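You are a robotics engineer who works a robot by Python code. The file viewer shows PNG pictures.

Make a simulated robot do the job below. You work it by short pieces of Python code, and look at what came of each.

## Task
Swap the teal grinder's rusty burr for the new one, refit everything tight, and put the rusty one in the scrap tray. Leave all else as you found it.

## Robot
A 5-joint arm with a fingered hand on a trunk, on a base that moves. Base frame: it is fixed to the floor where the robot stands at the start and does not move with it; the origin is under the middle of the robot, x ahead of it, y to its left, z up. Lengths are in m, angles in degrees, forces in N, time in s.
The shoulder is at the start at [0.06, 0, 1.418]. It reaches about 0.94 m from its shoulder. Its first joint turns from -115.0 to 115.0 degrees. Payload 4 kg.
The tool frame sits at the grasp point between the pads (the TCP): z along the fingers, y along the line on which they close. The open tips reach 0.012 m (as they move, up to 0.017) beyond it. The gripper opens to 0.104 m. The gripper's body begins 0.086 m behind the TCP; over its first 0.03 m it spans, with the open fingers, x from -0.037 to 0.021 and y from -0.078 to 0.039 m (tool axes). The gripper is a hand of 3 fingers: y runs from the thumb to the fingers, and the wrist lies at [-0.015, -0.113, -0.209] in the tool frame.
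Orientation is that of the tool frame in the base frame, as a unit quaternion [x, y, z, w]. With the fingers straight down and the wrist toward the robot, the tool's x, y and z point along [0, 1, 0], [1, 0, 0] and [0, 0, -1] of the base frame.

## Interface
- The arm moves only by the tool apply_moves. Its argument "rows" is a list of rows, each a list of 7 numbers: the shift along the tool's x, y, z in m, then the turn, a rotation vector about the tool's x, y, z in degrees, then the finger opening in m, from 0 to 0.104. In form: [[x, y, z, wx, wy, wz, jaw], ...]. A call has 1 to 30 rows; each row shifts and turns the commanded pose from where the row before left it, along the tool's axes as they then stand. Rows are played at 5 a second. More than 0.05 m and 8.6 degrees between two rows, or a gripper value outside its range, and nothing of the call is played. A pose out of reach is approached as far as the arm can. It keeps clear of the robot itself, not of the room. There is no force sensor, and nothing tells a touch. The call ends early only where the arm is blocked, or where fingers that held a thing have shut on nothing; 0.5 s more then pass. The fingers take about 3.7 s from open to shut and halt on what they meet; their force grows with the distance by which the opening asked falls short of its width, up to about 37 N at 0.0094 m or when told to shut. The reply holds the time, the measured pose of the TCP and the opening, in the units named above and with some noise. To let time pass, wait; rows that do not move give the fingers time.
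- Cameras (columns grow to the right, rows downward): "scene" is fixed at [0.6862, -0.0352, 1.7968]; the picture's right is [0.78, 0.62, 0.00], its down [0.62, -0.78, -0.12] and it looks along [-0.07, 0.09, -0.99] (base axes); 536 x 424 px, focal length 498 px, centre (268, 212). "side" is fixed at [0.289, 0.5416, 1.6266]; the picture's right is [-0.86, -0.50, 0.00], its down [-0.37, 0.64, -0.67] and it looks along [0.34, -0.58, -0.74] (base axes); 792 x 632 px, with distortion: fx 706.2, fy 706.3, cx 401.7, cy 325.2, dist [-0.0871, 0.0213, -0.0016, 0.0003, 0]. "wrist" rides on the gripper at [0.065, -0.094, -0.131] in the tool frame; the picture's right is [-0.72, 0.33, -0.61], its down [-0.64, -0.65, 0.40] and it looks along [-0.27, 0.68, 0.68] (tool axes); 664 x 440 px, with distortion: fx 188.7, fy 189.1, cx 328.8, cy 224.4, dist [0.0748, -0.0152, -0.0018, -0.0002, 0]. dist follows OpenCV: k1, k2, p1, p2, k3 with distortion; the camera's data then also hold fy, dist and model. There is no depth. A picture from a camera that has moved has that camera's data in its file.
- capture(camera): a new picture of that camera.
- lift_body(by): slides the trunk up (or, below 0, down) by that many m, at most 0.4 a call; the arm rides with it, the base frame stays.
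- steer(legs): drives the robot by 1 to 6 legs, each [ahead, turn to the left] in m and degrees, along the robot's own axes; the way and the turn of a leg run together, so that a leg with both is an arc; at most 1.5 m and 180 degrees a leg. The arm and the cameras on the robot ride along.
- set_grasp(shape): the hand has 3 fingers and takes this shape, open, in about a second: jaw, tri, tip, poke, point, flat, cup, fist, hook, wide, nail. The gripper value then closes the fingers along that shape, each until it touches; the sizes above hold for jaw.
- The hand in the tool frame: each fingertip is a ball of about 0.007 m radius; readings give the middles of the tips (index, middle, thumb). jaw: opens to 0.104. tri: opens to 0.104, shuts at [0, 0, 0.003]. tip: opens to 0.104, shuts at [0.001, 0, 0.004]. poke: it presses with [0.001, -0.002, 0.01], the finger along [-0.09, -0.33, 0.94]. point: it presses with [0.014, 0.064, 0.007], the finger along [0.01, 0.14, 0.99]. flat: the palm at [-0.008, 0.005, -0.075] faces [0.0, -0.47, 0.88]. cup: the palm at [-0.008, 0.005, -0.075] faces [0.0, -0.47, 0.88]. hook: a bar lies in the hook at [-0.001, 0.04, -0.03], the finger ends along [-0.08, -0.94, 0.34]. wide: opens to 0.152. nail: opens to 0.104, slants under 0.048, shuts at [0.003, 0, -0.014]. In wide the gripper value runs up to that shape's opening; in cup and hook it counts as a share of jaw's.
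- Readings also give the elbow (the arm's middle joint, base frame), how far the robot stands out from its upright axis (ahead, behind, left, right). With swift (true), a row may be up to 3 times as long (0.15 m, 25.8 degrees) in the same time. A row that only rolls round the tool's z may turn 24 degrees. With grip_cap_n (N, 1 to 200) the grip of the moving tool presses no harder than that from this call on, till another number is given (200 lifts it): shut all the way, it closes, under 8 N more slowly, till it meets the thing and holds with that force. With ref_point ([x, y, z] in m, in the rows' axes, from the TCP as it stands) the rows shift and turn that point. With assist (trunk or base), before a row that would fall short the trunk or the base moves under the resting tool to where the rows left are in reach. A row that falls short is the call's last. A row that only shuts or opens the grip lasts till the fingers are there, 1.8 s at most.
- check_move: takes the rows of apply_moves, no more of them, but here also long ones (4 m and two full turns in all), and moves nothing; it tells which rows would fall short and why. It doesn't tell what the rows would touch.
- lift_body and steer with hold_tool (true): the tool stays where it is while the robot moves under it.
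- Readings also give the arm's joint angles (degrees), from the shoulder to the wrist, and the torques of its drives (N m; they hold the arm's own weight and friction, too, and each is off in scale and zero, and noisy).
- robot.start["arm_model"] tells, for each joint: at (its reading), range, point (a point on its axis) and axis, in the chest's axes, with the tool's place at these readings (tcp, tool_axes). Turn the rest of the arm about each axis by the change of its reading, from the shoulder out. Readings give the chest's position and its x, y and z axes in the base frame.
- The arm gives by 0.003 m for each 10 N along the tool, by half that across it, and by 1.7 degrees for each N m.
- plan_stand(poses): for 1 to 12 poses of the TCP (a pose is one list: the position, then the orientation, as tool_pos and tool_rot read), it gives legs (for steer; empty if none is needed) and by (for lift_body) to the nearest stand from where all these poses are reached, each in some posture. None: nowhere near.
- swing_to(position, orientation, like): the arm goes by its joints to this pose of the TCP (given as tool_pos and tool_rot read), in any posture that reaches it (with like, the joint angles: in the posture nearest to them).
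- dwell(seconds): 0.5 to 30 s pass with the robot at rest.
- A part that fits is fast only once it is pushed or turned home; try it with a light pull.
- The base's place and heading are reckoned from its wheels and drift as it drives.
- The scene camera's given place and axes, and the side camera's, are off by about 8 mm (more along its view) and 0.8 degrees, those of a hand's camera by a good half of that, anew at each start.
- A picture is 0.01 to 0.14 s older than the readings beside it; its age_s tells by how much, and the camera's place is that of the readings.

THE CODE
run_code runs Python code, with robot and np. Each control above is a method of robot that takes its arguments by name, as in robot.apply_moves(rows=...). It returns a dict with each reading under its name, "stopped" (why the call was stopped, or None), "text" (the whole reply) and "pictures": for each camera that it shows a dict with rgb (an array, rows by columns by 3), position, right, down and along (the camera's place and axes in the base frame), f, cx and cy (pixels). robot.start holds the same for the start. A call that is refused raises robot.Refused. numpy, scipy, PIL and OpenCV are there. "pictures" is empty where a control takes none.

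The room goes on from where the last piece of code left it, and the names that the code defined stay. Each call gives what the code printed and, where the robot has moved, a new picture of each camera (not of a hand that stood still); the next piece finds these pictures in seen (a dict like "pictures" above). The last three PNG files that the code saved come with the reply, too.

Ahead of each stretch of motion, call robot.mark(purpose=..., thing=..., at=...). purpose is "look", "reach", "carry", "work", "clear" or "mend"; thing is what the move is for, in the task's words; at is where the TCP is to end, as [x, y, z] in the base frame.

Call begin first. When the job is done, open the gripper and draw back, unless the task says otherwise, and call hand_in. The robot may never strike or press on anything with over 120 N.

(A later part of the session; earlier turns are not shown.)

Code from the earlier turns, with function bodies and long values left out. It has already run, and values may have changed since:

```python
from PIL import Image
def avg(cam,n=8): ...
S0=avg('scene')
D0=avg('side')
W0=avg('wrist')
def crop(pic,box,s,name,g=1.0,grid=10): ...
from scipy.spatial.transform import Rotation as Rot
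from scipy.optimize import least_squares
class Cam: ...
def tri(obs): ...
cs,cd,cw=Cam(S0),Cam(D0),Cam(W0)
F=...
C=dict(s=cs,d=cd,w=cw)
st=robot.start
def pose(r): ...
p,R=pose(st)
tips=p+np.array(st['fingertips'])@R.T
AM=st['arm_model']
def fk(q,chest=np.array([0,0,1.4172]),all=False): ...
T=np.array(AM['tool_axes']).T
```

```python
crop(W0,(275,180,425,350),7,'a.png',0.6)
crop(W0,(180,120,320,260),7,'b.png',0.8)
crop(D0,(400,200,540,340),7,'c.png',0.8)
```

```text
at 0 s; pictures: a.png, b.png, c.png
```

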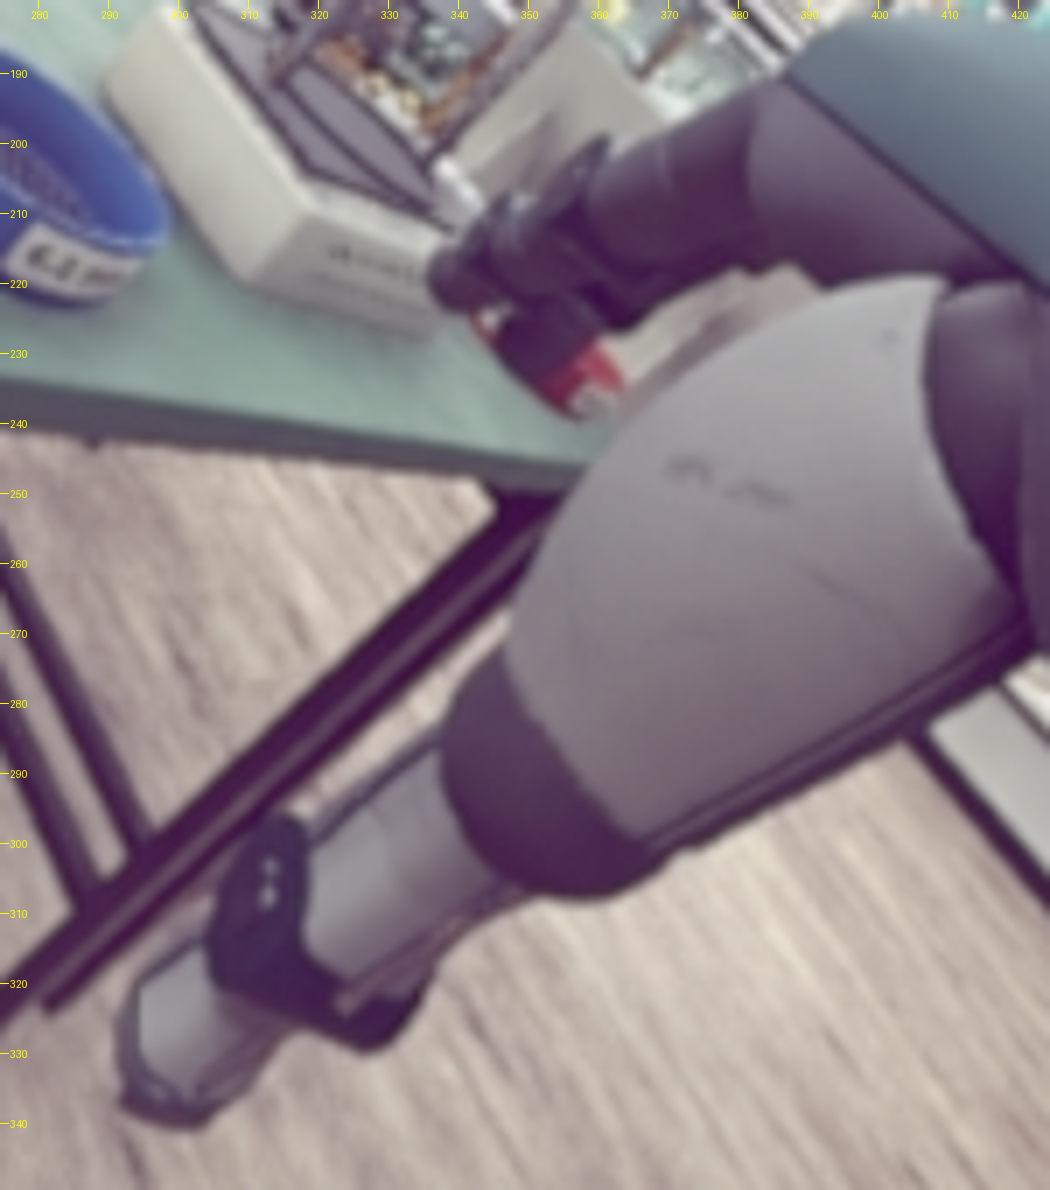

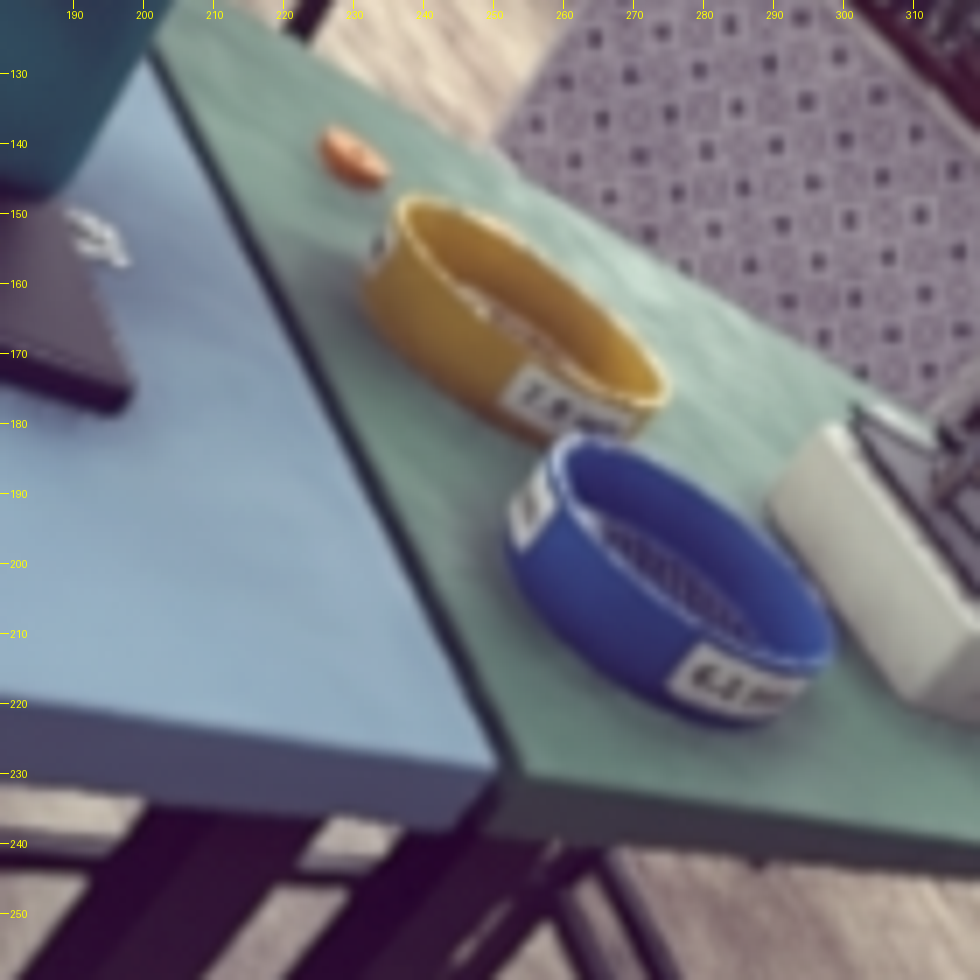

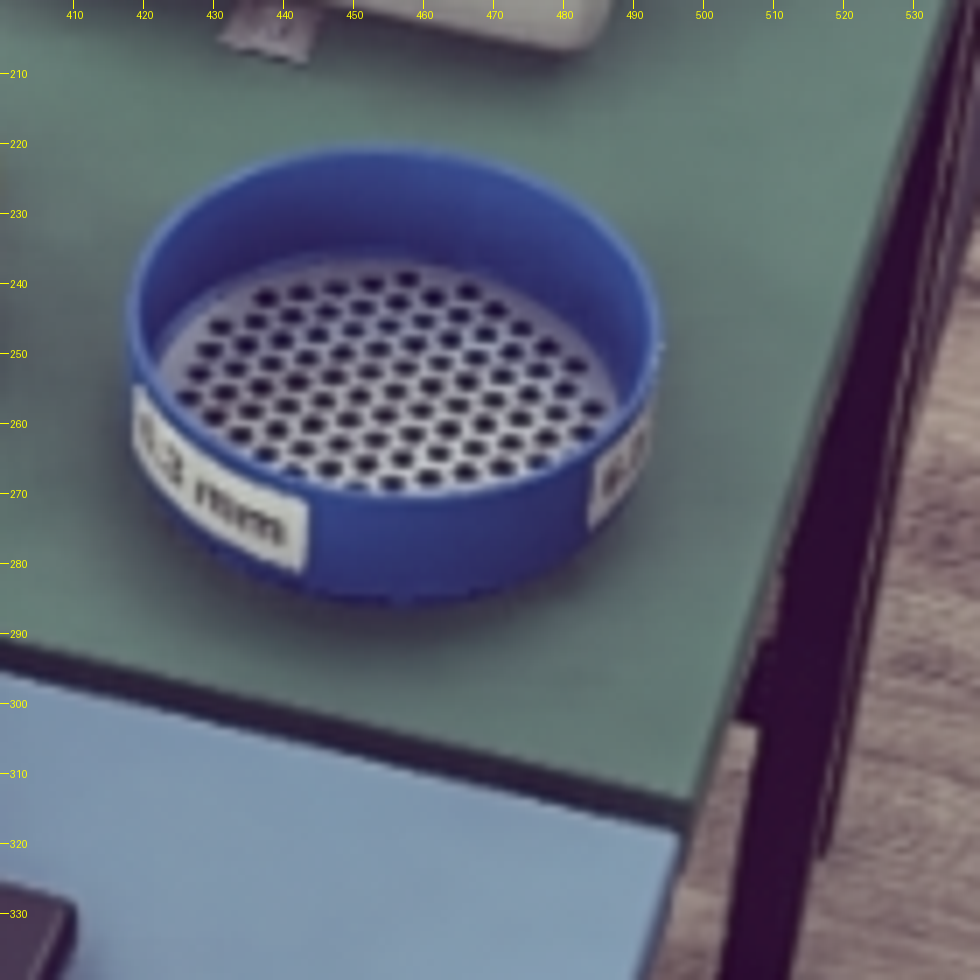

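```python
F['tc']=dict(s=(149.3,288.7),d=(496.5,318.6),w=(250.6,229.6))
F['blue']=dict(s=(165,365.3),d=(455.7,244.5))
F['orange']=dict(d=(282.6,227.3),w=(230.3,140.8),s=(319,425.3))
PIC=dict(s=S0,d=D0,w=W0)
# known 3D points: (camera key, picture, X, uv, sigma)
KN=[('s',S0,tips[0],(51,212.5),1.5),('s',S0,tips[1],(42,216.5),1.5),('s',S0,tips[2],(47.5,161.3),1.5),
('d',D0,tips[0],(624,286.5),1.5),('d',D0,tips[2],(666.5,368.3),1.5),
('w',W0,tips[0],(340.8,219),1.0),('w',W0,tips[2],(300,331),1.5)]
def bundle(verbose=True):
    names=list(F)
    X0=np.array([tri([(Cam(PIC[a]),np.array(b)) for a,b in F[k].items()])[0] for k in names])
    idx=dict(s=0,d=6,w=12)
    sig=np.array([.005,.005,.008,.008,.008,.008]*2+[.003,.003,.004,.005,.005,.005])
    def res(x):
        r=list(x[:18]/sig); X=x[18:].reshape(-1,3); cams={a:Cam(PIC[a],x[idx[a[0]]:idx[a[0]]+6]) for a in PIC}
        for i,k in enumerate(names):
            for a,uv in F[k].items(): r+=list((cams[a].proj(X[i])-uv)/.6)
        for a,pic,Xk,uv,s in KN: r+=list((Cam(pic,x[idx[a]:idx[a]+6]).proj(Xk)-uv)/s)
        g=lambda n:X[names.index(n)]
        for a,b,dz in [('card1','card2',0),('card1','card3',0),('card1','tc',.0015),('pl1','pl2',0),('tr1','tr2',0),('tr1','tr3',0),('tr1','tr4',0),('bolt1','bolt2',0)]:
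            r.append((g(a)[2]-g(b)[2]-dz)/.0007)
        return np.array(r)
    o=least_squares(res,np.r_[np.zeros(18),X0.ravel()],loss='soft_l1',f_scale=2)
    x=o.x; cov=np.linalg.inv(o.jac.T@o.jac); sd=np.sqrt(np.diag(cov))
    if verbose:
        print(o.cost,x[:18].reshape(3,6))
        for i,k in enumerate(names): print(k,x[18+3*i:21+3*i],sd[18+3*i:21+3*i])
        for a,pic,Xk,uv,s in KN: print(a,np.round(Cam(pic,x[idx[a]:idx[a]+6]).proj(Xk)-uv,1),end=' ')
    return dict(s=x[:6],d=x[6:12],w=x[12:18]),{k:x[18+3*i:21+3*i] for i,k in enumerate(names)}
DL,PT=bundle()
cs,cd,cw=Cam(S0,DL['s']),Cam(D0,DL['d']),Cam(W0,DL['w'])
def circ(c,r,n=90):
    t=np.linspace(0,2*np.pi,n); return np.array(c)+r*np.c_[np.cos(t),np.sin(t),0*t]
def over(pic,cam,box,s,name,curves,g=.6,pts=()):
    from PIL import ImageDraw
    im=crop(pic,box,s,None,g); d=ImageDraw.Draw(im)
    for cv in curves:
        uv=(cam.proj(cv)-np.array(box[:2])+.5)*s
        for u in uv: d.ellipse([u[0]-.8,u[1]-.8,u[0]+.8,u[1]+.8],fill=(0,255,0))
    for X in pts:
        u=(cam.proj(X)-np.array(box[:2])+.5)*s; d.ellipse([u[0]-2.5,u[1]-2.5,u[0]+2.5,u[1]+2.5],fill=(255,0,0))
    if name: im.save(name)
    return im
G=PT['rim'][:2].copy()
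def zon(cam,uv,xy):
    v=cam.ray(uv); t=((xy-cam.p[:2])@v[:2])/(v[:2]@v[:2]); X=cam.p+t*v; return X[2],np.linalg.norm(X[:2]-xy)
print()
for n,a,b in [('rim',(276.7,190),(355.6,187)),('cyl',(281,212),(356,207)),('collar top',(299.6,241),(343,239)),('collar bot',(303.3,264),(345,262)),('flange',(297.6,265),(350,263))]:
    print(n,zon(cd,a,G),zon(cd,b,G))
print(cs.atz((288.7,282.4),1.0),cs.atz((292.3,283.6),PT['rim'][2]))
```

```text
11.592305258917023 [[ 0.0012 -0.0021  0.0107  0.0047  0.0111  0.0061]
 [ 0.0008  0.0018  0.0013 -0.0021  0.0087  0.0051]
 [-0.0031 -0.0009 -0.0031  0.0024 -0.0056  0.0003]]
card1 [0.7052 0.3742 0.8029] [0.0036 0.0034 0.0024]
card2 [0.6282 0.3564 0.8029] [0.0032 0.0032 0.0025]
card3 [0.6868 0.4516 0.8028] [0.0037 0.0038 0.0025]
burr [0.6596 0.3943 0.8297] [0.0034 0.0034 0.003 ]
pl1 [0.6117 0.0159 0.8151] [0.0024 0.0018 0.0022]
pl2 [ 0.6341 -0.0926  0.815 ] [0.0025 0.0018 0.0022]
bolt1 [0.7126 0.0523 0.8056] [0.0031 0.0021 0.0026]
bolt2 [ 0.7395 -0.0885  0.8056] [0.0032 0.0021 0.0026]
rim [ 0.7259 -0.0182  1.0964] [0.0026 0.0021 0.0023]
tc [ 0.5301 -0.1925  0.8014] [0.0019 0.0019 0.0024]
b1 [0.7449 0.3557 0.806 ] [0.0038 0.0033 0.0031]
b2 [ 0.9747 -0.0221  1.0645] [0.0042 0.0028 0.0028]
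tr1 [0.5168 0.2703 0.8237] [0.0024 0.0026 0.0024]
tr2 [0.6056 0.2999 0.8238] [0.0029 0.0028 0.0024]
tr3 [0.6443 0.1837 0.8237] [0.0029 0.0024 0.0024]
tr4 [0.5556 0.1539 0.8236] [0.0023 0.0022 0.0024]
blue [ 0.6474 -0.275   0.8425] [0.0025 0.0026 0.0031]
orange [ 0.9414 -0.1875  0.8204] [0.0045 0.003  0.0035]
s [ 0.6 -0.6] s [ 0.2 -0.6] s [-0.1 -0.4] d [0.5 1.3] d [ 0.2 -0.1] w [-0.   0.6] w [-0.2 -1.2] 
rim (np.float64(1.1012116525226707), np.float64(0.0479953856148998)) (np.float64(1.0951183147198535), np.float64(0.048219950219662036))
cyl (np.float64(1.067002305083876), np.float64(0.04687351022579992)) (np.float64(1.0640228635029698), np.float64(0.047359001907966165))
collar top (np.float64(1.0152086225629025), np.float64(0.028752201153289535)) (np.float64(1.011458836175109), np.float64(0.027971007343170037))
collar bot (np.float64(0.9741259336335318), np.float64(0.02797265382118951)) (np.float64(0.9703079728401894), np.float64(0.02831326127320226))
flange (np.float64(0.9739726253164005), np.float64(0.03572617648359076)) (np.float64(0.9681192556200041), np.float64(0.03498738567965971))
[ 0.7259 -0.0184  1.    ] [ 0.7258 -0.0183  1.0964]
at 0 s; pictures: none, as the robot has not moved
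```

```python
from scipy.optimize import brentq
from scipy.interpolate import BSpline
for _ in range(4):
    q=robot.capture(camera='wrist')['pictures']['wrist']; print(q['position'],q['right'],q['along'])
WR=np.array([-0.0151,-0.1135,-0.2093]); AX=np.array([0,0.6018,0.7987]); SH=np.array([0.06,0.0])
def ori(psi,beta,phi):
    ps,b=np.radians([psi,beta]); h=np.array([np.cos(ps),np.sin(ps),0]); ez=np.array([0,0,1.])
    y=np.cos(b)*h-np.sin(b)*ez; z=-np.sin(b)*h-np.cos(b)*ez
    return np.c_[np.cross(y,z),y,z]@Rot.from_rotvec([0,np.radians(phi),0]).as_matrix()
def cons(p,R):
    W=(p+R@WR)[:2]-SH; a=(R@AX)[:2]; return (W[0]*a[1]-W[1]*a[0])/np.linalg.norm(W)
def head(p): return np.degrees(np.arctan2(p[1]-SH[1],p[0]-SH[0]))
def P_psi(p,psi,beta=0,ref=(0,0,0)):
    "feasible pose with tool point ref at p, pinch line heading psi, dipping beta"
    p=np.array(p,float);ref=np.array(ref,float)
    f=lambda ph:cons(p-ori(psi,beta,ph)@ref,ori(psi,beta,ph))
    ph=brentq(f,-65,65); R=ori(psi,beta,ph); return p-R@ref,R
def P_phi(p,phi=0,beta=0,ref=(0,0,0)):
    p=np.array(p,float);ref=np.array(ref,float)
    f=lambda ps:cons(p-ori(ps,beta,phi)@ref,ori(ps,beta,phi))
    ps=brentq(f,head(p)-70,head(p)+70); R=ori(ps,beta,phi); return p-R@ref,R
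def angs(R):
    y=R[:,1]; psi=np.degrees(np.arctan2(y[1],y[0])); beta=np.degrees(np.arcsin(-y[2]))
    return np.array([psi,beta,np.degrees(Rot.from_matrix(ori(psi,beta,0).T@R).as_rotvec()[1])])
def ik(p,R,ch=None):
    ch=np.array([0,0,LAST['chest position'][2] if ch is None else ch])
    def f(v):
        a,b=fk([v[0],v[1],0,v[2],0,v[3],v[4]],ch); return np.r_[a-p,.2*Rot.from_matrix(b.T@R).as_rotvec()]
    o=least_squares(f,[-head(p),80,70,0,0]); return np.round(o.x,1),round(np.linalg.norm(o.fun),4)
LAST=st; CMD=list(pose(st)); JAW=0.104
def mkrows(poses,jaws,start=None):
    p,R=start or CMD; rows=[]
    jaws=np.broadcast_to(jaws,(len(poses),))
    for (q,Q),j in zip(poses,jaws):
        rows.append([*(R.T@(q-p)),*np.degrees(Rot.from_matrix(R.T@Q).as_rotvec()),j]); p,R=q,Q
    return [[float(v) for v in r] for r in rows]
LOG=[]
def show(r,tag=''):
    global LAST
    LAST=r; p,R=pose(r); LOG.append((tag,{k:v for k,v in r.items() if k!='pictures'},[c.copy() for c in CMD]))
    print(tag,'t%.1f'%r['time_s'],'p',p,'ang',np.round(angs(R),1),'err mm',np.round((p-CMD[0])*1e3,1),'deg',np.round(np.degrees(Rot.from_matrix(R@CMD[1].T).as_rotvec()),1),'w',r['width'],'tq',[r['joint torques'][i] for i in (0,1,3,5,6)],'STOP '+str(r['stopped']) if r['stopped'] else '')
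def play(poses,jaws=None,tag='',**kw):
    global CMD,JAW
    jaws=np.broadcast_to(JAW if jaws is None else jaws,(len(poses),))
    for i in range(0,len(poses),30):
        r=robot.apply_moves(rows=mkrows(poses[i:i+30],jaws[i:i+30]),**kw)
        CMD=[a.copy() for a in poses[i:i+30][-1]]; JAW=float(jaws[i:i+30][-1]); show(r,tag)
        if r['stopped']: print(r['text']); break
    return r
def path(ctrl,step=.035,dstep=6.,ref=(0,0,0),nmin=2):
    "smooth B-spline through control points [x,y,z,beta,phi], starting at CMD"
    a=angs(CMD[1]); c=np.array([[*(CMD[0]+CMD[1]@np.array(ref,float)),a[1],a[2]]]+[list(v) for v in ctrl],float)
    k=min(2,len(c)-1); t=np.r_[[0]*k,np.linspace(0,1,len(c)-k+1),[1]*k]; sp=BSpline(t,c,k)
    u=np.linspace(0,1,120); V=sp(u); ps=[P_phi(v[:3],v[4],v[3],ref) for v in V]
    d=[max(np.linalg.norm(b[0]-a_[0])/step,np.degrees(Rot.from_matrix(a_[1].T@b[1]).magnitude())/dstep)+1e-9 for a_,b in zip(ps,ps[1:])]
    s=np.r_[0,np.cumsum(d)]; n=nmin
    while True:
        w=np.minimum(1,np.minimum(np.arange(1,n+1)/2.5,np.arange(n,0,-1)/3.5))
        if w.sum()>=s[-1]: break
        n+=1
    V=sp(np.interp(np.cumsum(w)/w.sum()*s[-1],s,u)); return [P_phi(v[:3],v[4],v[3],ref) for v in V]
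def tipsw(r):
    p,R=pose(r); return p+np.array(r['fingertips'])@R.T
print(angs(CMD[1]),cons(*CMD))
ps=path([[0.45,-0.10,1.16,-14,0],[G[0]-.03,G[1],1.16,0,0],[G[0],G[1],1.125,0,0]],step=.04)
for q in ps: print(q[0],np.round(angs(q[1]),1),ik(*q))
print(robot.check_move(rows=mkrows(ps,.104))['text'])
```

```text
[ 0.2231 -0.009   1.0294] [-0.4182 -0.6174  0.6663] [ 0.6234 -0.7286 -0.2839]
[ 0.2231 -0.009   1.0294] [-0.4182 -0.6174  0.6663] [ 0.6234 -0.7286 -0.2839]
[ 0.2231 -0.009   1.0294] [-0.4182 -0.6174  0.6663] [ 0.6234 -0.7286 -0.2839]
[ 0.2231 -0.009   1.0294] [-0.4182 -0.6174  0.6663] [ 0.6234 -0.7286 -0.2839]
[-35.0556 -28.2559   2.4498] -0.002020027373158812
[ 0.3171 -0.1384  0.9683] [-33.6 -27.4   2.3] (array([  31.5,   93. ,  135.9, -113.4,    2.3]), np.float64(0.0))
[ 0.3346 -0.1333  0.9922] [-30.8 -25.7   2. ] (array([  29. ,   86. ,  140.1, -108.8,    2. ]), np.float64(0.0))
[ 0.3574 -0.1266  1.0212] [-27.5 -23.5   1.7] (array([  25.9,   76.5,  144.3, -101.4,    1.8]), np.float64(0.0))
[ 0.3815 -0.1195  1.049 ] [-24.3 -21.3   1.3] (array([ 23.1,  66.5, 147.2, -92. ,   1.5]), np.float64(0.0))
[ 0.4069 -0.1118  1.0755] [-21.3 -19.    1. ] (array([ 20.3,  56.5, 148.4, -80.9,   1.2]), np.float64(0.0))
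[ 0.4341 -0.1035  1.1   ] [-18.5 -16.7   0.7] (array([ 17.8,  47.4, 147.7, -68.8,   0.9]), np.float64(0.0))
[ 0.4632 -0.0945  1.1219] [-15.8 -14.4   0.5] (array([ 15.3,  40.1, 145.2, -56.7,   0.6]), np.float64(0.0))
[ 0.4944 -0.0846  1.1401] [-13.3 -12.1   0.2] (array([ 13. ,  35.4, 140.9, -45.3,   0.3]), np.float64(0.0))
[ 0.5278 -0.0739  1.1533] [-10.9  -9.8   0.1] (array([ 10.8,  33.4, 135. , -35.2,   0.1]), np.float64(0.0))
[ 0.5629 -0.0625  1.1597] [-8.8 -7.6  0. ] (array([  8.8,  34. , 127.9, -26.5,   0. ]), np.float64(0.0))
[ 0.5985 -0.0507  1.1596] [-7.  -5.6  0. ] (array([  7. ,  36.6, 120. , -19.2,   0. ]), np.float64(0.0))
[ 0.6342 -0.0395  1.1573] [-5.4 -3.6  0. ] (array([  5.4,  40.1, 111.5, -12.2,   0. ]), np.float64(0.0))
[ 0.6698 -0.0292  1.1519] [-4.2 -1.9  0. ] (array([  4.2,  44.5, 102.3,  -5.6,   0. ]), np.float64(0.0))
[ 0.6997 -0.0219  1.1428] [-3.3 -0.6  0. ] (array([ 3.3, 49.1, 93.9, -0.6,  0. ]), np.float64(0.0))
[ 0.7181 -0.0187  1.1323] [-2.9 -0.1  0. ] (array([ 2.9, 52.6, 88.4,  1.9,  0. ]), np.float64(0.0))
[ 0.7259 -0.0182  1.125 ] [-2.9 -0.   0. ] (array([ 2.9, 54.5, 86. ,  2.5,  0. ]), np.float64(0.0))
would fall short: row 5, 6 (row 5: joint 3 at its end (1 is at the shoulder); short by 0.039 m and 4.0 degrees; another posture of the arm reaches the last pose; with assist the robot looks for a place from which the rows are in reach)
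fingertips at the last pose, as now bent (base frame): [[0.784, -0.015, 1.121], [0.784, -0.032, 1.12], [0.667, -0.016, 1.122]]
at 0 s; pictures: scene, wrist, side
```

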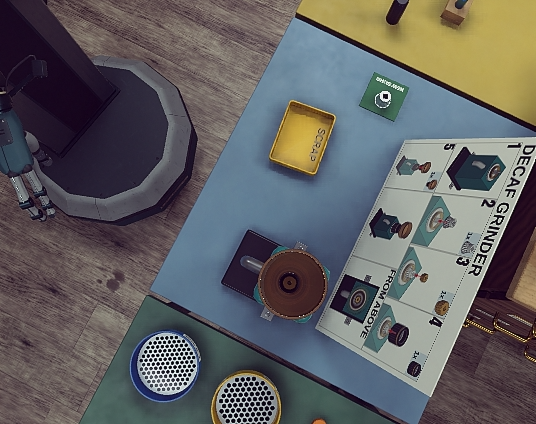

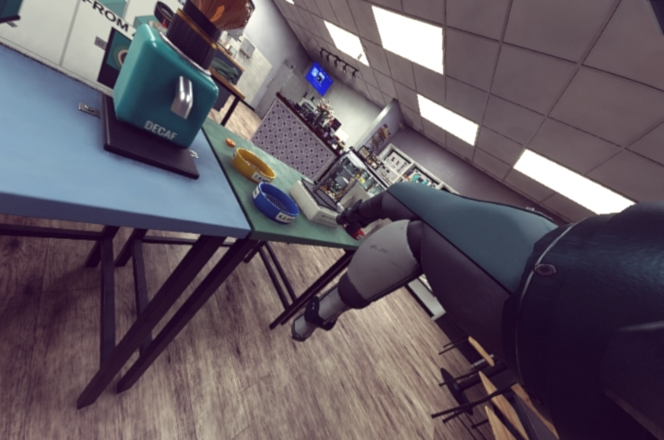

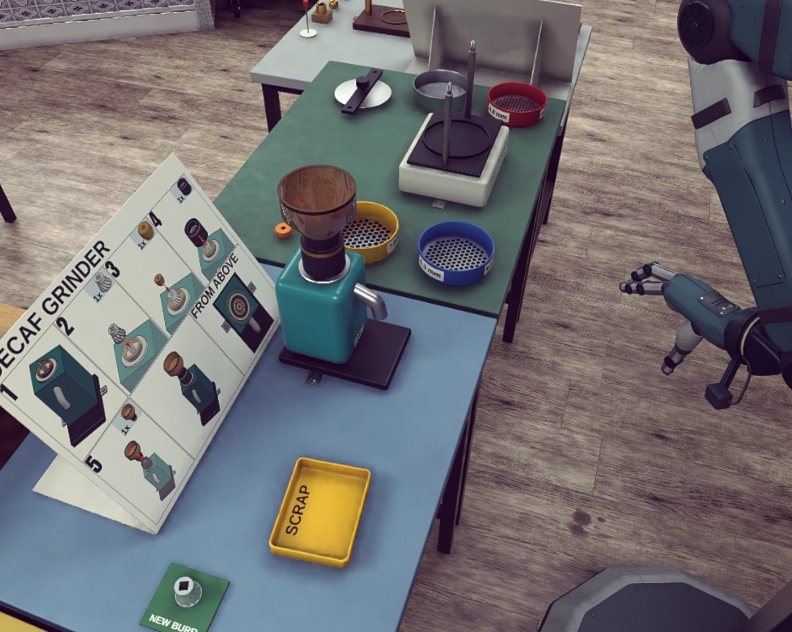

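```python
p,R=pose(st)
def intool(cam,uv,x,p,R):
    o=R.T@(cam.p-p); v=R.T@cam.ray(uv); return o+v*(x-o[0])/v[0]
for n,d,s in [('iDIP',(627.8,288.2),(48,206)),('iPIP',(639.5,289),(41,192)),('iMCP',(665,287),(27,168)),('mDIP',(634,275.5),(38,214)),('mPIP',(646.5,269.5),(28,203)),('thIP',(668.5,361.5),(44,158))]:
    X,e=tri([(cd,np.array(d)),(cs,np.array(s))]); print(n,R.T@(X-p),e)
ps=path([[0.52,-0.085,1.135,-10,0],[G[0]-.04,G[1],1.165,0,0],[G[0],G[1],1.125,0,0]],step=.04)
for q in ps: print(q[0],np.round(angs(q[1]),1),ik(*q))
print(robot.check_move(rows=mkrows(ps,.104))['text'])
for b in (0,8,15):
  for d in (-45,-30,30,45):
    q=P_psi([*G,1.0],head(G)+d,b); print(b,d,np.round(angs(q[1]),1),ik(*q))
```

```text
iDIP [ 0.0076  0.0539 -0.0072] [array([ 1.3, -0.4]), array([1.1, 0.2])]
iPIP [ 0.0106  0.0446 -0.0323] [array([ 1.6, -0.5]), array([1.4, 0.3])]
iMCP [ 0.0123  0.0309 -0.077 ] [array([ 0.6, -0.2]), array([0.5, 0.1])]
mDIP [-0.0075  0.0664 -0.0101] [array([ 1.2, -0.4]), array([1.1, 0.2])]
mPIP [-0.0074  0.064  -0.038 ] [array([ 1.4, -0.4]), array([1.3, 0.2])]
thIP [ 0.003  -0.0519 -0.0114] [array([ 0.8, -0.2]), array([0.6, 0.1])]
[ 0.3203 -0.1378  0.966 ] [-33.2 -27.3   2.3] (array([  31.1,   92.9,  135.5, -112.6,    2.3]), np.float64(0.0))
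[ 0.3437 -0.1315  0.9855] [-29.7 -25.2   2.1] (array([  27.9,   85.7,  138.6, -106.6,    2.1]), np.float64(0.0))
[ 0.3732 -0.1235  1.0094] [-25.9 -22.7   1.7] (array([ 24.3,  76.4, 141.5, -97.6,   1.8]), np.float64(0.0))
[ 0.4031 -0.1152  1.0329] [-22.5 -20.2   1.4] (array([ 21.1,  67. , 142.9, -87.1,   1.6]), np.float64(0.0))
[ 0.4333 -0.1067  1.0558] [-19.4 -17.7   1.1] (array([ 18.3,  58.1, 142.8, -75.7,   1.3]), np.float64(0.0))
[ 0.464  -0.0978  1.0779] [-16.6 -15.2   0.8] (array([ 15.8,  50.4, 141.2, -63.8,   1. ]), np.float64(0.0))
[ 0.4953 -0.0884  1.0989] [-14.1 -12.7   0.6] (array([ 13.5,  44.4, 137.9, -52.1,   0.7]), np.float64(0.0))
[ 0.5274 -0.0783  1.1184] [-11.7 -10.3   0.3] (array([ 11.4,  40.2, 133.3, -40.8,   0.4]), np.float64(0.0))
[ 0.5605 -0.0673  1.1356] [-9.5 -7.8  0.1] (array([  9.4,  38.1, 127.4, -30.3,   0.2]), np.float64(0.0))
[ 0.595  -0.0548  1.1483] [-7.5 -5.5  0. ] (array([  7.5,  38.1, 120.2, -20.8,   0. ]), np.float64(0.0))
[ 0.6308 -0.0409  1.1536] [-5.6 -3.4 -0. ] (array([  5.6,  40.3, 111.9, -12.6,   0. ]), np.float64(0.0))
[ 0.6677 -0.0287  1.1525] [-4.1 -1.6  0. ] (array([  4.1,  44.2, 102.6,  -5.3,   0. ]), np.float64(0.0))
[ 0.6987 -0.0211  1.1437] [-3.2 -0.4  0. ] (array([ 3.2, 48.9, 94. , -0.3,  0. ]), np.float64(0.0))
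[ 0.7176 -0.0186  1.1324] [-2.9 -0.  -0. ] (array([ 2.9, 52.6, 88.5,  1.9,  0. ]), np.float64(0.0))
[ 0.7259 -0.0182  1.125 ] [-2.9 -0.   0. ] (array([ 2.9, 54.5, 86. ,  2.5,  0. ]), np.float64(0.0))
every row is in reach
fingertips at the last pose, as now bent (base frame): [[0.784, -0.016, 1.122], [0.784, -0.033, 1.121], [0.667, -0.016, 1.123]]
0 -45 [-46.6  -0.   42.3] (array([  4.8,  74.5,  88. , -36.3,  56.5]), np.float64(0.0))
0 -30 [-31.6  -0.   22.8] (array([  4.4,  71.4,  82.9, -16.9,  34.9]), np.float64(0.0))
0 30 [ 28.4  -0.  -24.9] (array([  0.7,  70.9,  81.4, -15.9, -37.6]), np.float64(0.0))
0 45 [ 43.4  -0.  -44.8] (array([ -0.4,  73. ,  87.4, -35.9, -58.8]), np.float64(0.0))
8 -45 [-46.6   8.   34.3] (array([  4.8,  71.8,  84.4, -18.7,  55.7]), np.float64(0.0))
8 -30 [-31.6   8.   18.4] (array([ 4.4, 71.6, 76.6, -1.6, 34.5]), np.float64(0.0))
8 30 [ 28.4   8.  -20.1] (array([  0.8,  71.8,  74. ,  -0.1, -37.2]), np.float64(0.0))
8 45 [ 43.4   8.  -36.4] (array([ -0.3,  71.1,  82.3, -17.4, -57.9]), np.float64(0.0))
15 -45 [-46.6  15.   26.3] (array([ 4.8, 71.5, 77.7, -1.3, 53.7]), np.float64(0.0))
15 -30 [-31.6  15.   14.2] (array([ 4.3, 73.4, 68.6, 12.6, 33.6]), np.float64(0.0))
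15 30 [ 28.4  15.  -15.5] (array([  0.8,  74.4,  64.8,  14.7, -36.2]), np.float64(0.0))
15 45 [ 43.4  15.  -28. ] (array([ -0.2,  71.9,  74. ,   1. , -55.9]), np.float64(0.0))
at 0 s; pictures: scene, wrist, side
```

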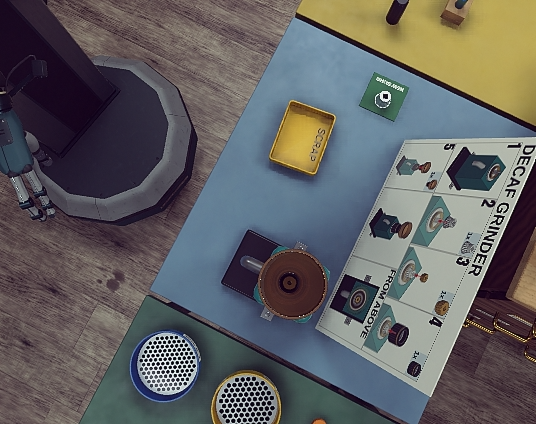

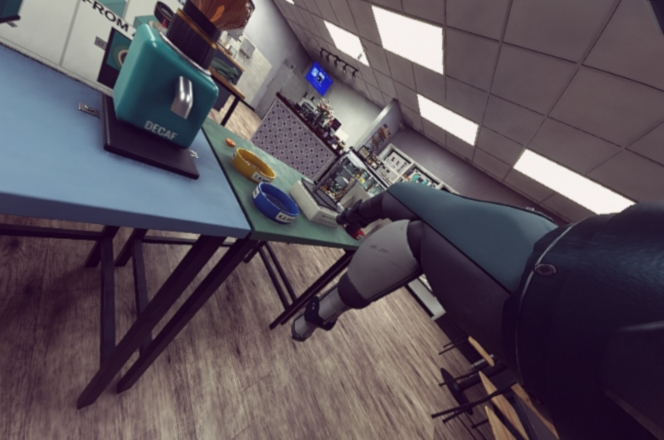

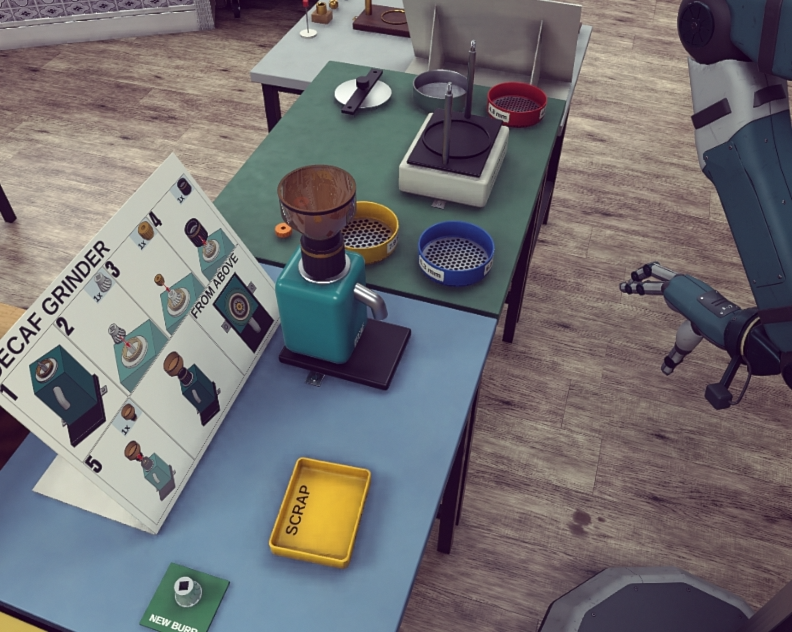

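```python
robot.mark(purpose='reach',thing='hopper of the teal grinder',at=[float(G[0]),float(G[1]),1.091])
ps=path([[0.52,-0.085,1.135,-10,0],[G[0]-.035,G[1],1.162,0,0],[G[0],G[1],1.120,0,0]],step=.04)
r=play(ps,.104,'hover hopper')
print(r['text'])
W1=avg('wrist');D1=avg('side');S1=avg('scene')
rings=[circ([*G,1.0975],.048),circ([*G,1.066],.047),circ([*G,1.013],.028),circ([*G,.971],.028),circ([*G,.971],.035)]
over(W1,Cam(W1,DL['w']),(200,160,400,360),6,'a.png',rings,pts=tipsw(r))
over(D1,cd,(250,60,430,300),5,'b.png',rings,pts=tipsw(r))
over(S1,cs,(210,215,345,335),8,'c.png',rings[:1],pts=tipsw(r))
```

```text
hover hopper t3.5 p [ 0.7269 -0.0174  1.1194] ang [-2.8  0.1 -0.1] err mm [ 1.   0.8 -0.6] deg [-0.1  0.1  0.1] w 0.1035 tq [0.32, -20.6, -6.7, -0.6, -0.07] 
time_s: 3.5
tool_pos: [0.7269, -0.0174, 1.1194]
tool_rot: [0.724, 0.69, -0.001, 0.0]
width: 0.1035
shape: jaw
fingertips: [[0.006, 0.0575, 0.0035], [-0.0103, 0.059, 0.004], [0.0003, -0.0588, 0.0027]]
joint angles: [2.9, 55.3, 0.0, 85.5, 0.0, 2.3, -0.1]
joint torques: [0.32, -20.6, -0.37, -6.7, 0.29, -0.6, -0.07]
elbow: [0.3612, -0.0168, 1.5821]
joints allow a turn about the tool's z of: [0.0, 0.0]
trunk travel left (down, up): [-0.931, 0.059]
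robot x, y, heading: [0.0006, -0.0004, 0.1]
stands out: [0.802, 0.286, 0.326, 0.326]
chest position: [0.0004, -0.0008, 1.4172]
chest axes: [[1.0, 0.0, -0.0002], [0.0, 1.0, -0.0001], [0.0002, 0.0001, 1.0]]
at 3 s; pictures: scene, wrist, side, a.png, b.png, c.png
```

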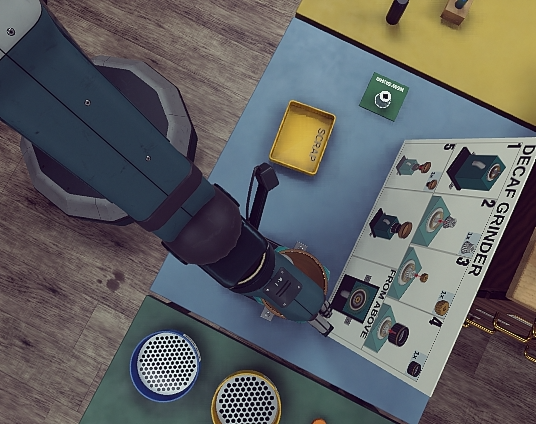

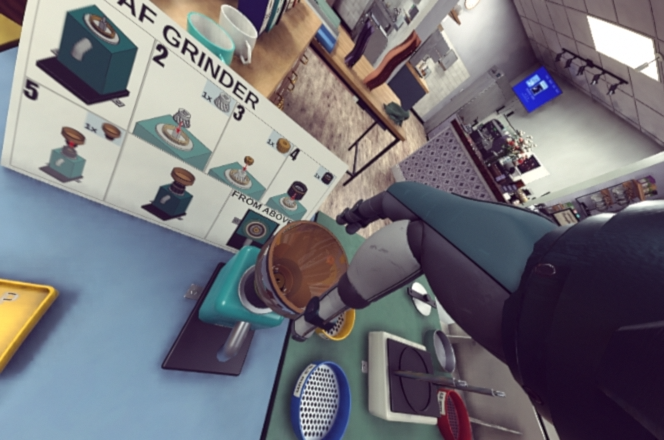

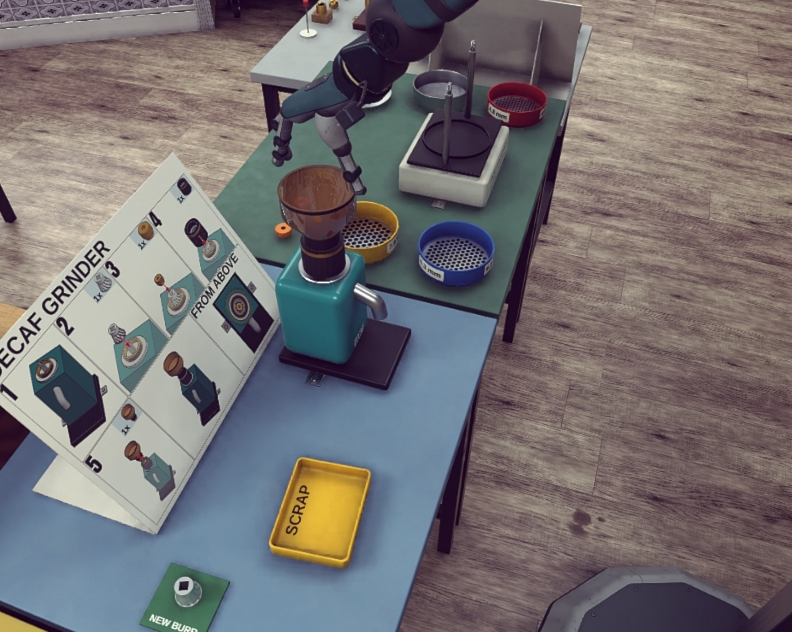

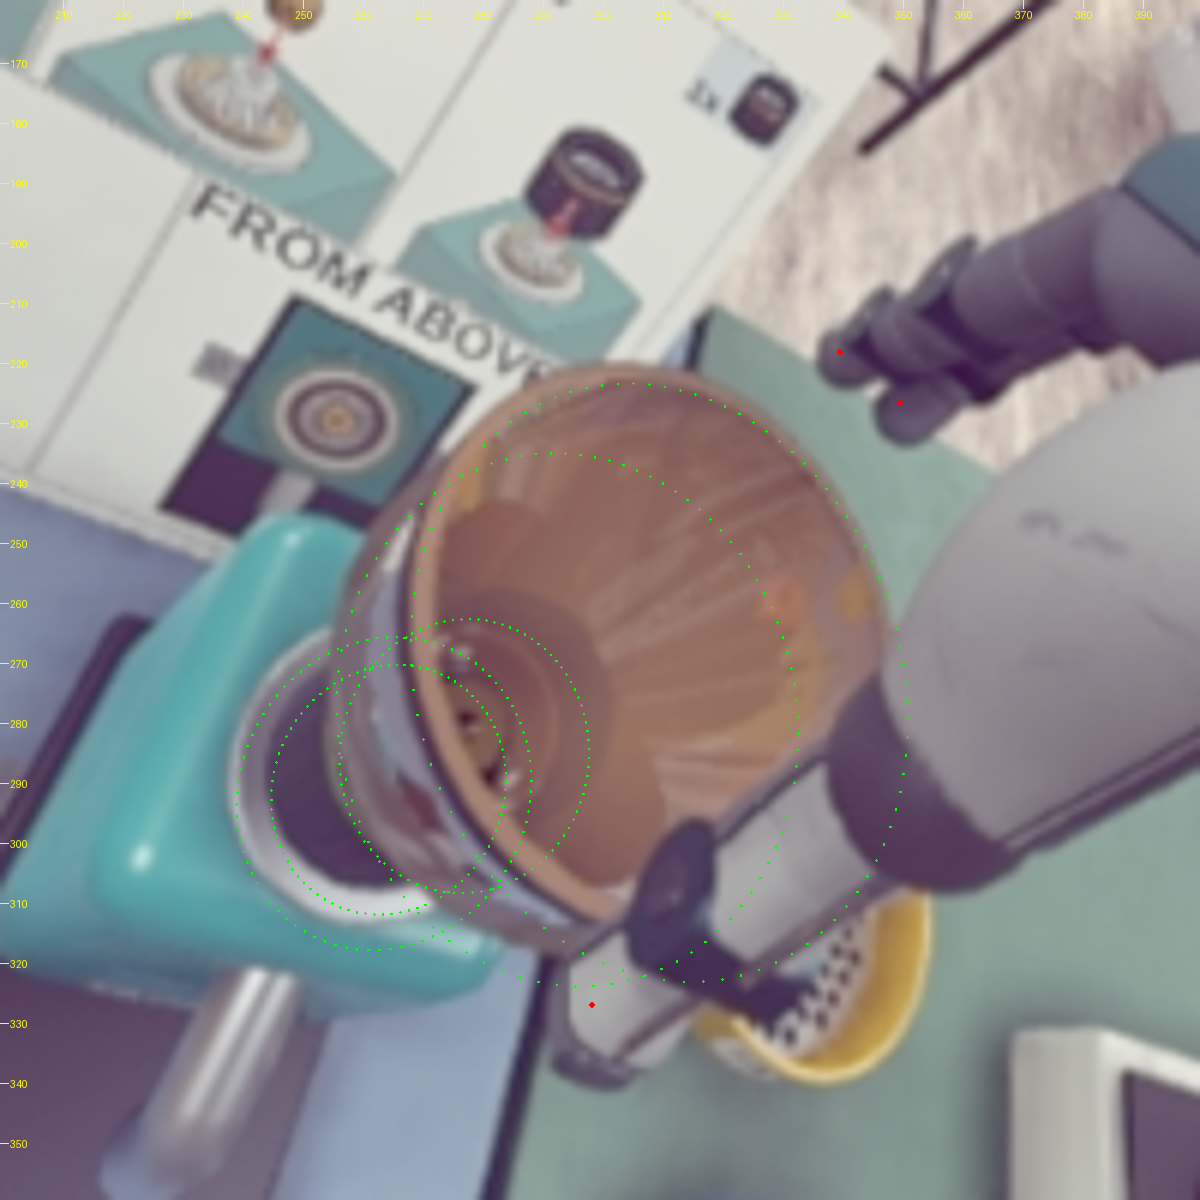

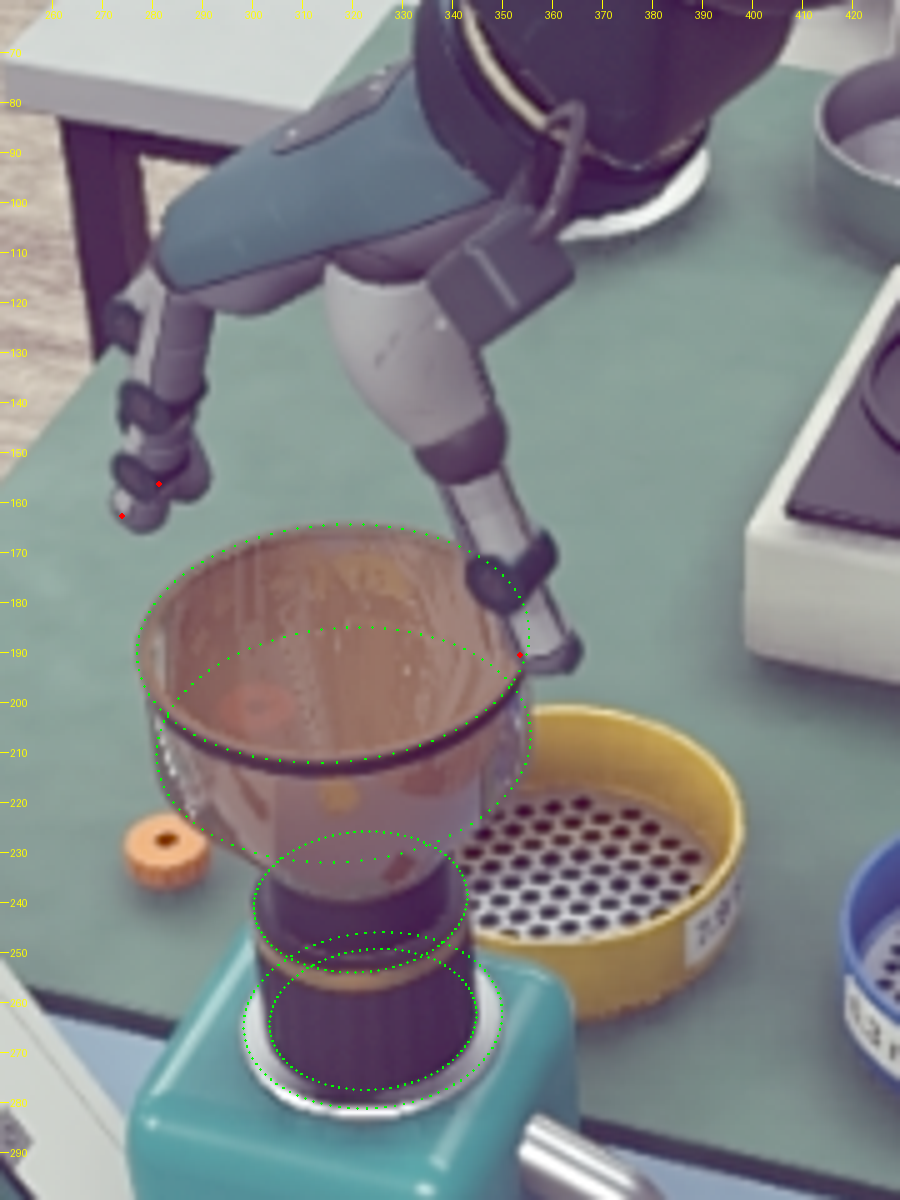

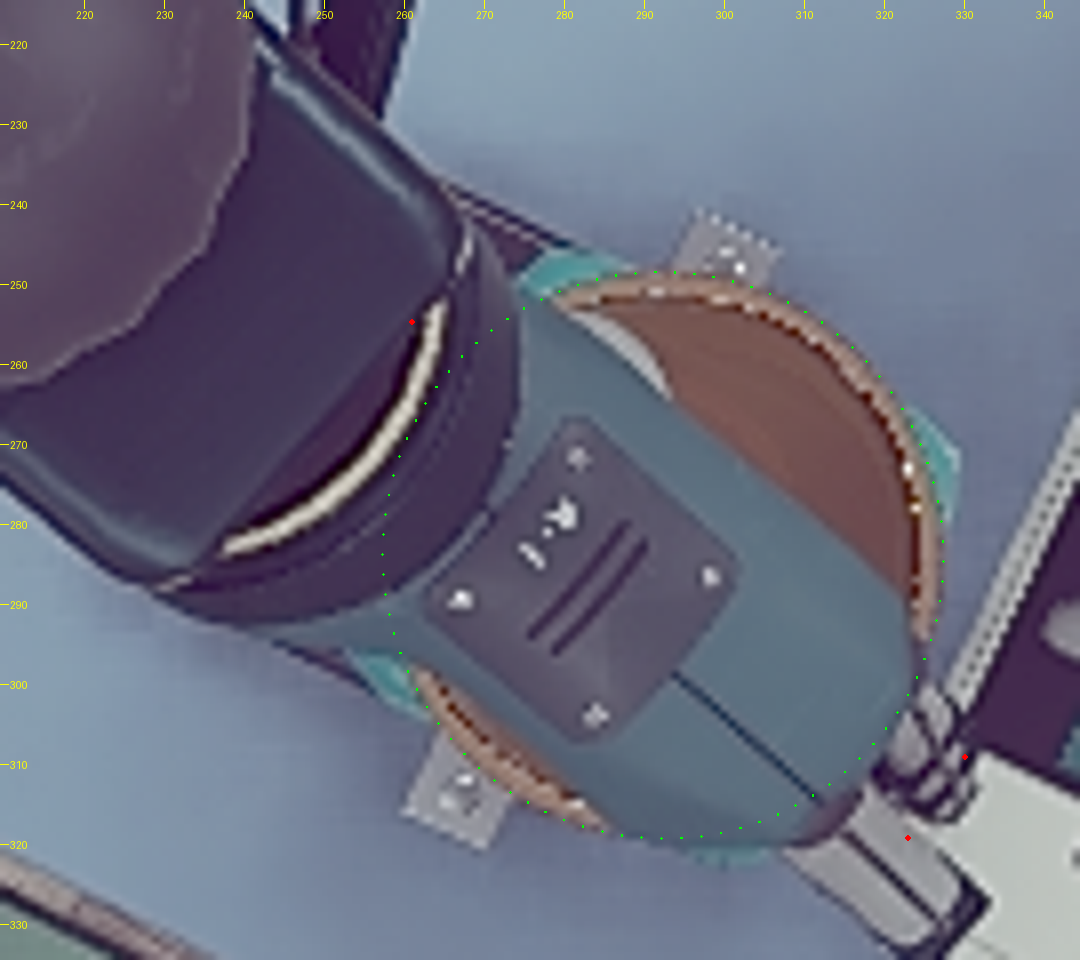

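```python
R1=r
crop(W1,(150,240,270,385),7,'a.png',0.7)
a=crop(W1,(0,265,70,335),7,None,0.8); b=crop(W1,(0,140,70,210),7,None,0.8); c=crop(D0,(140,135,210,205),7,None,.8); d=crop(D0,(125,490,195,560),7,None,.8)
e=crop(W1,(285,355,355,425),7,None,.8); f=crop(D0,(210,280,280,350),7,None,.8)
def sheet(ims,name,cols=None):
    cols=cols or len(ims); w=max(i.width for i in ims);h=max(i.height for i in ims)
    S=Image.new('RGB',(w*cols,h*((len(ims)+cols-1)//cols)))
    for k,i in enumerate(ims): S.paste(i,(w*(k%cols),h*(k//cols)))
    S.save(name)
sheet([a,b,c,d,e,f],'b.png',3)
crop(D1,(260,125,380,205),11,'c.png',0.6)
```

```text
at 3 s; pictures: a.png, b.png, c.png
```

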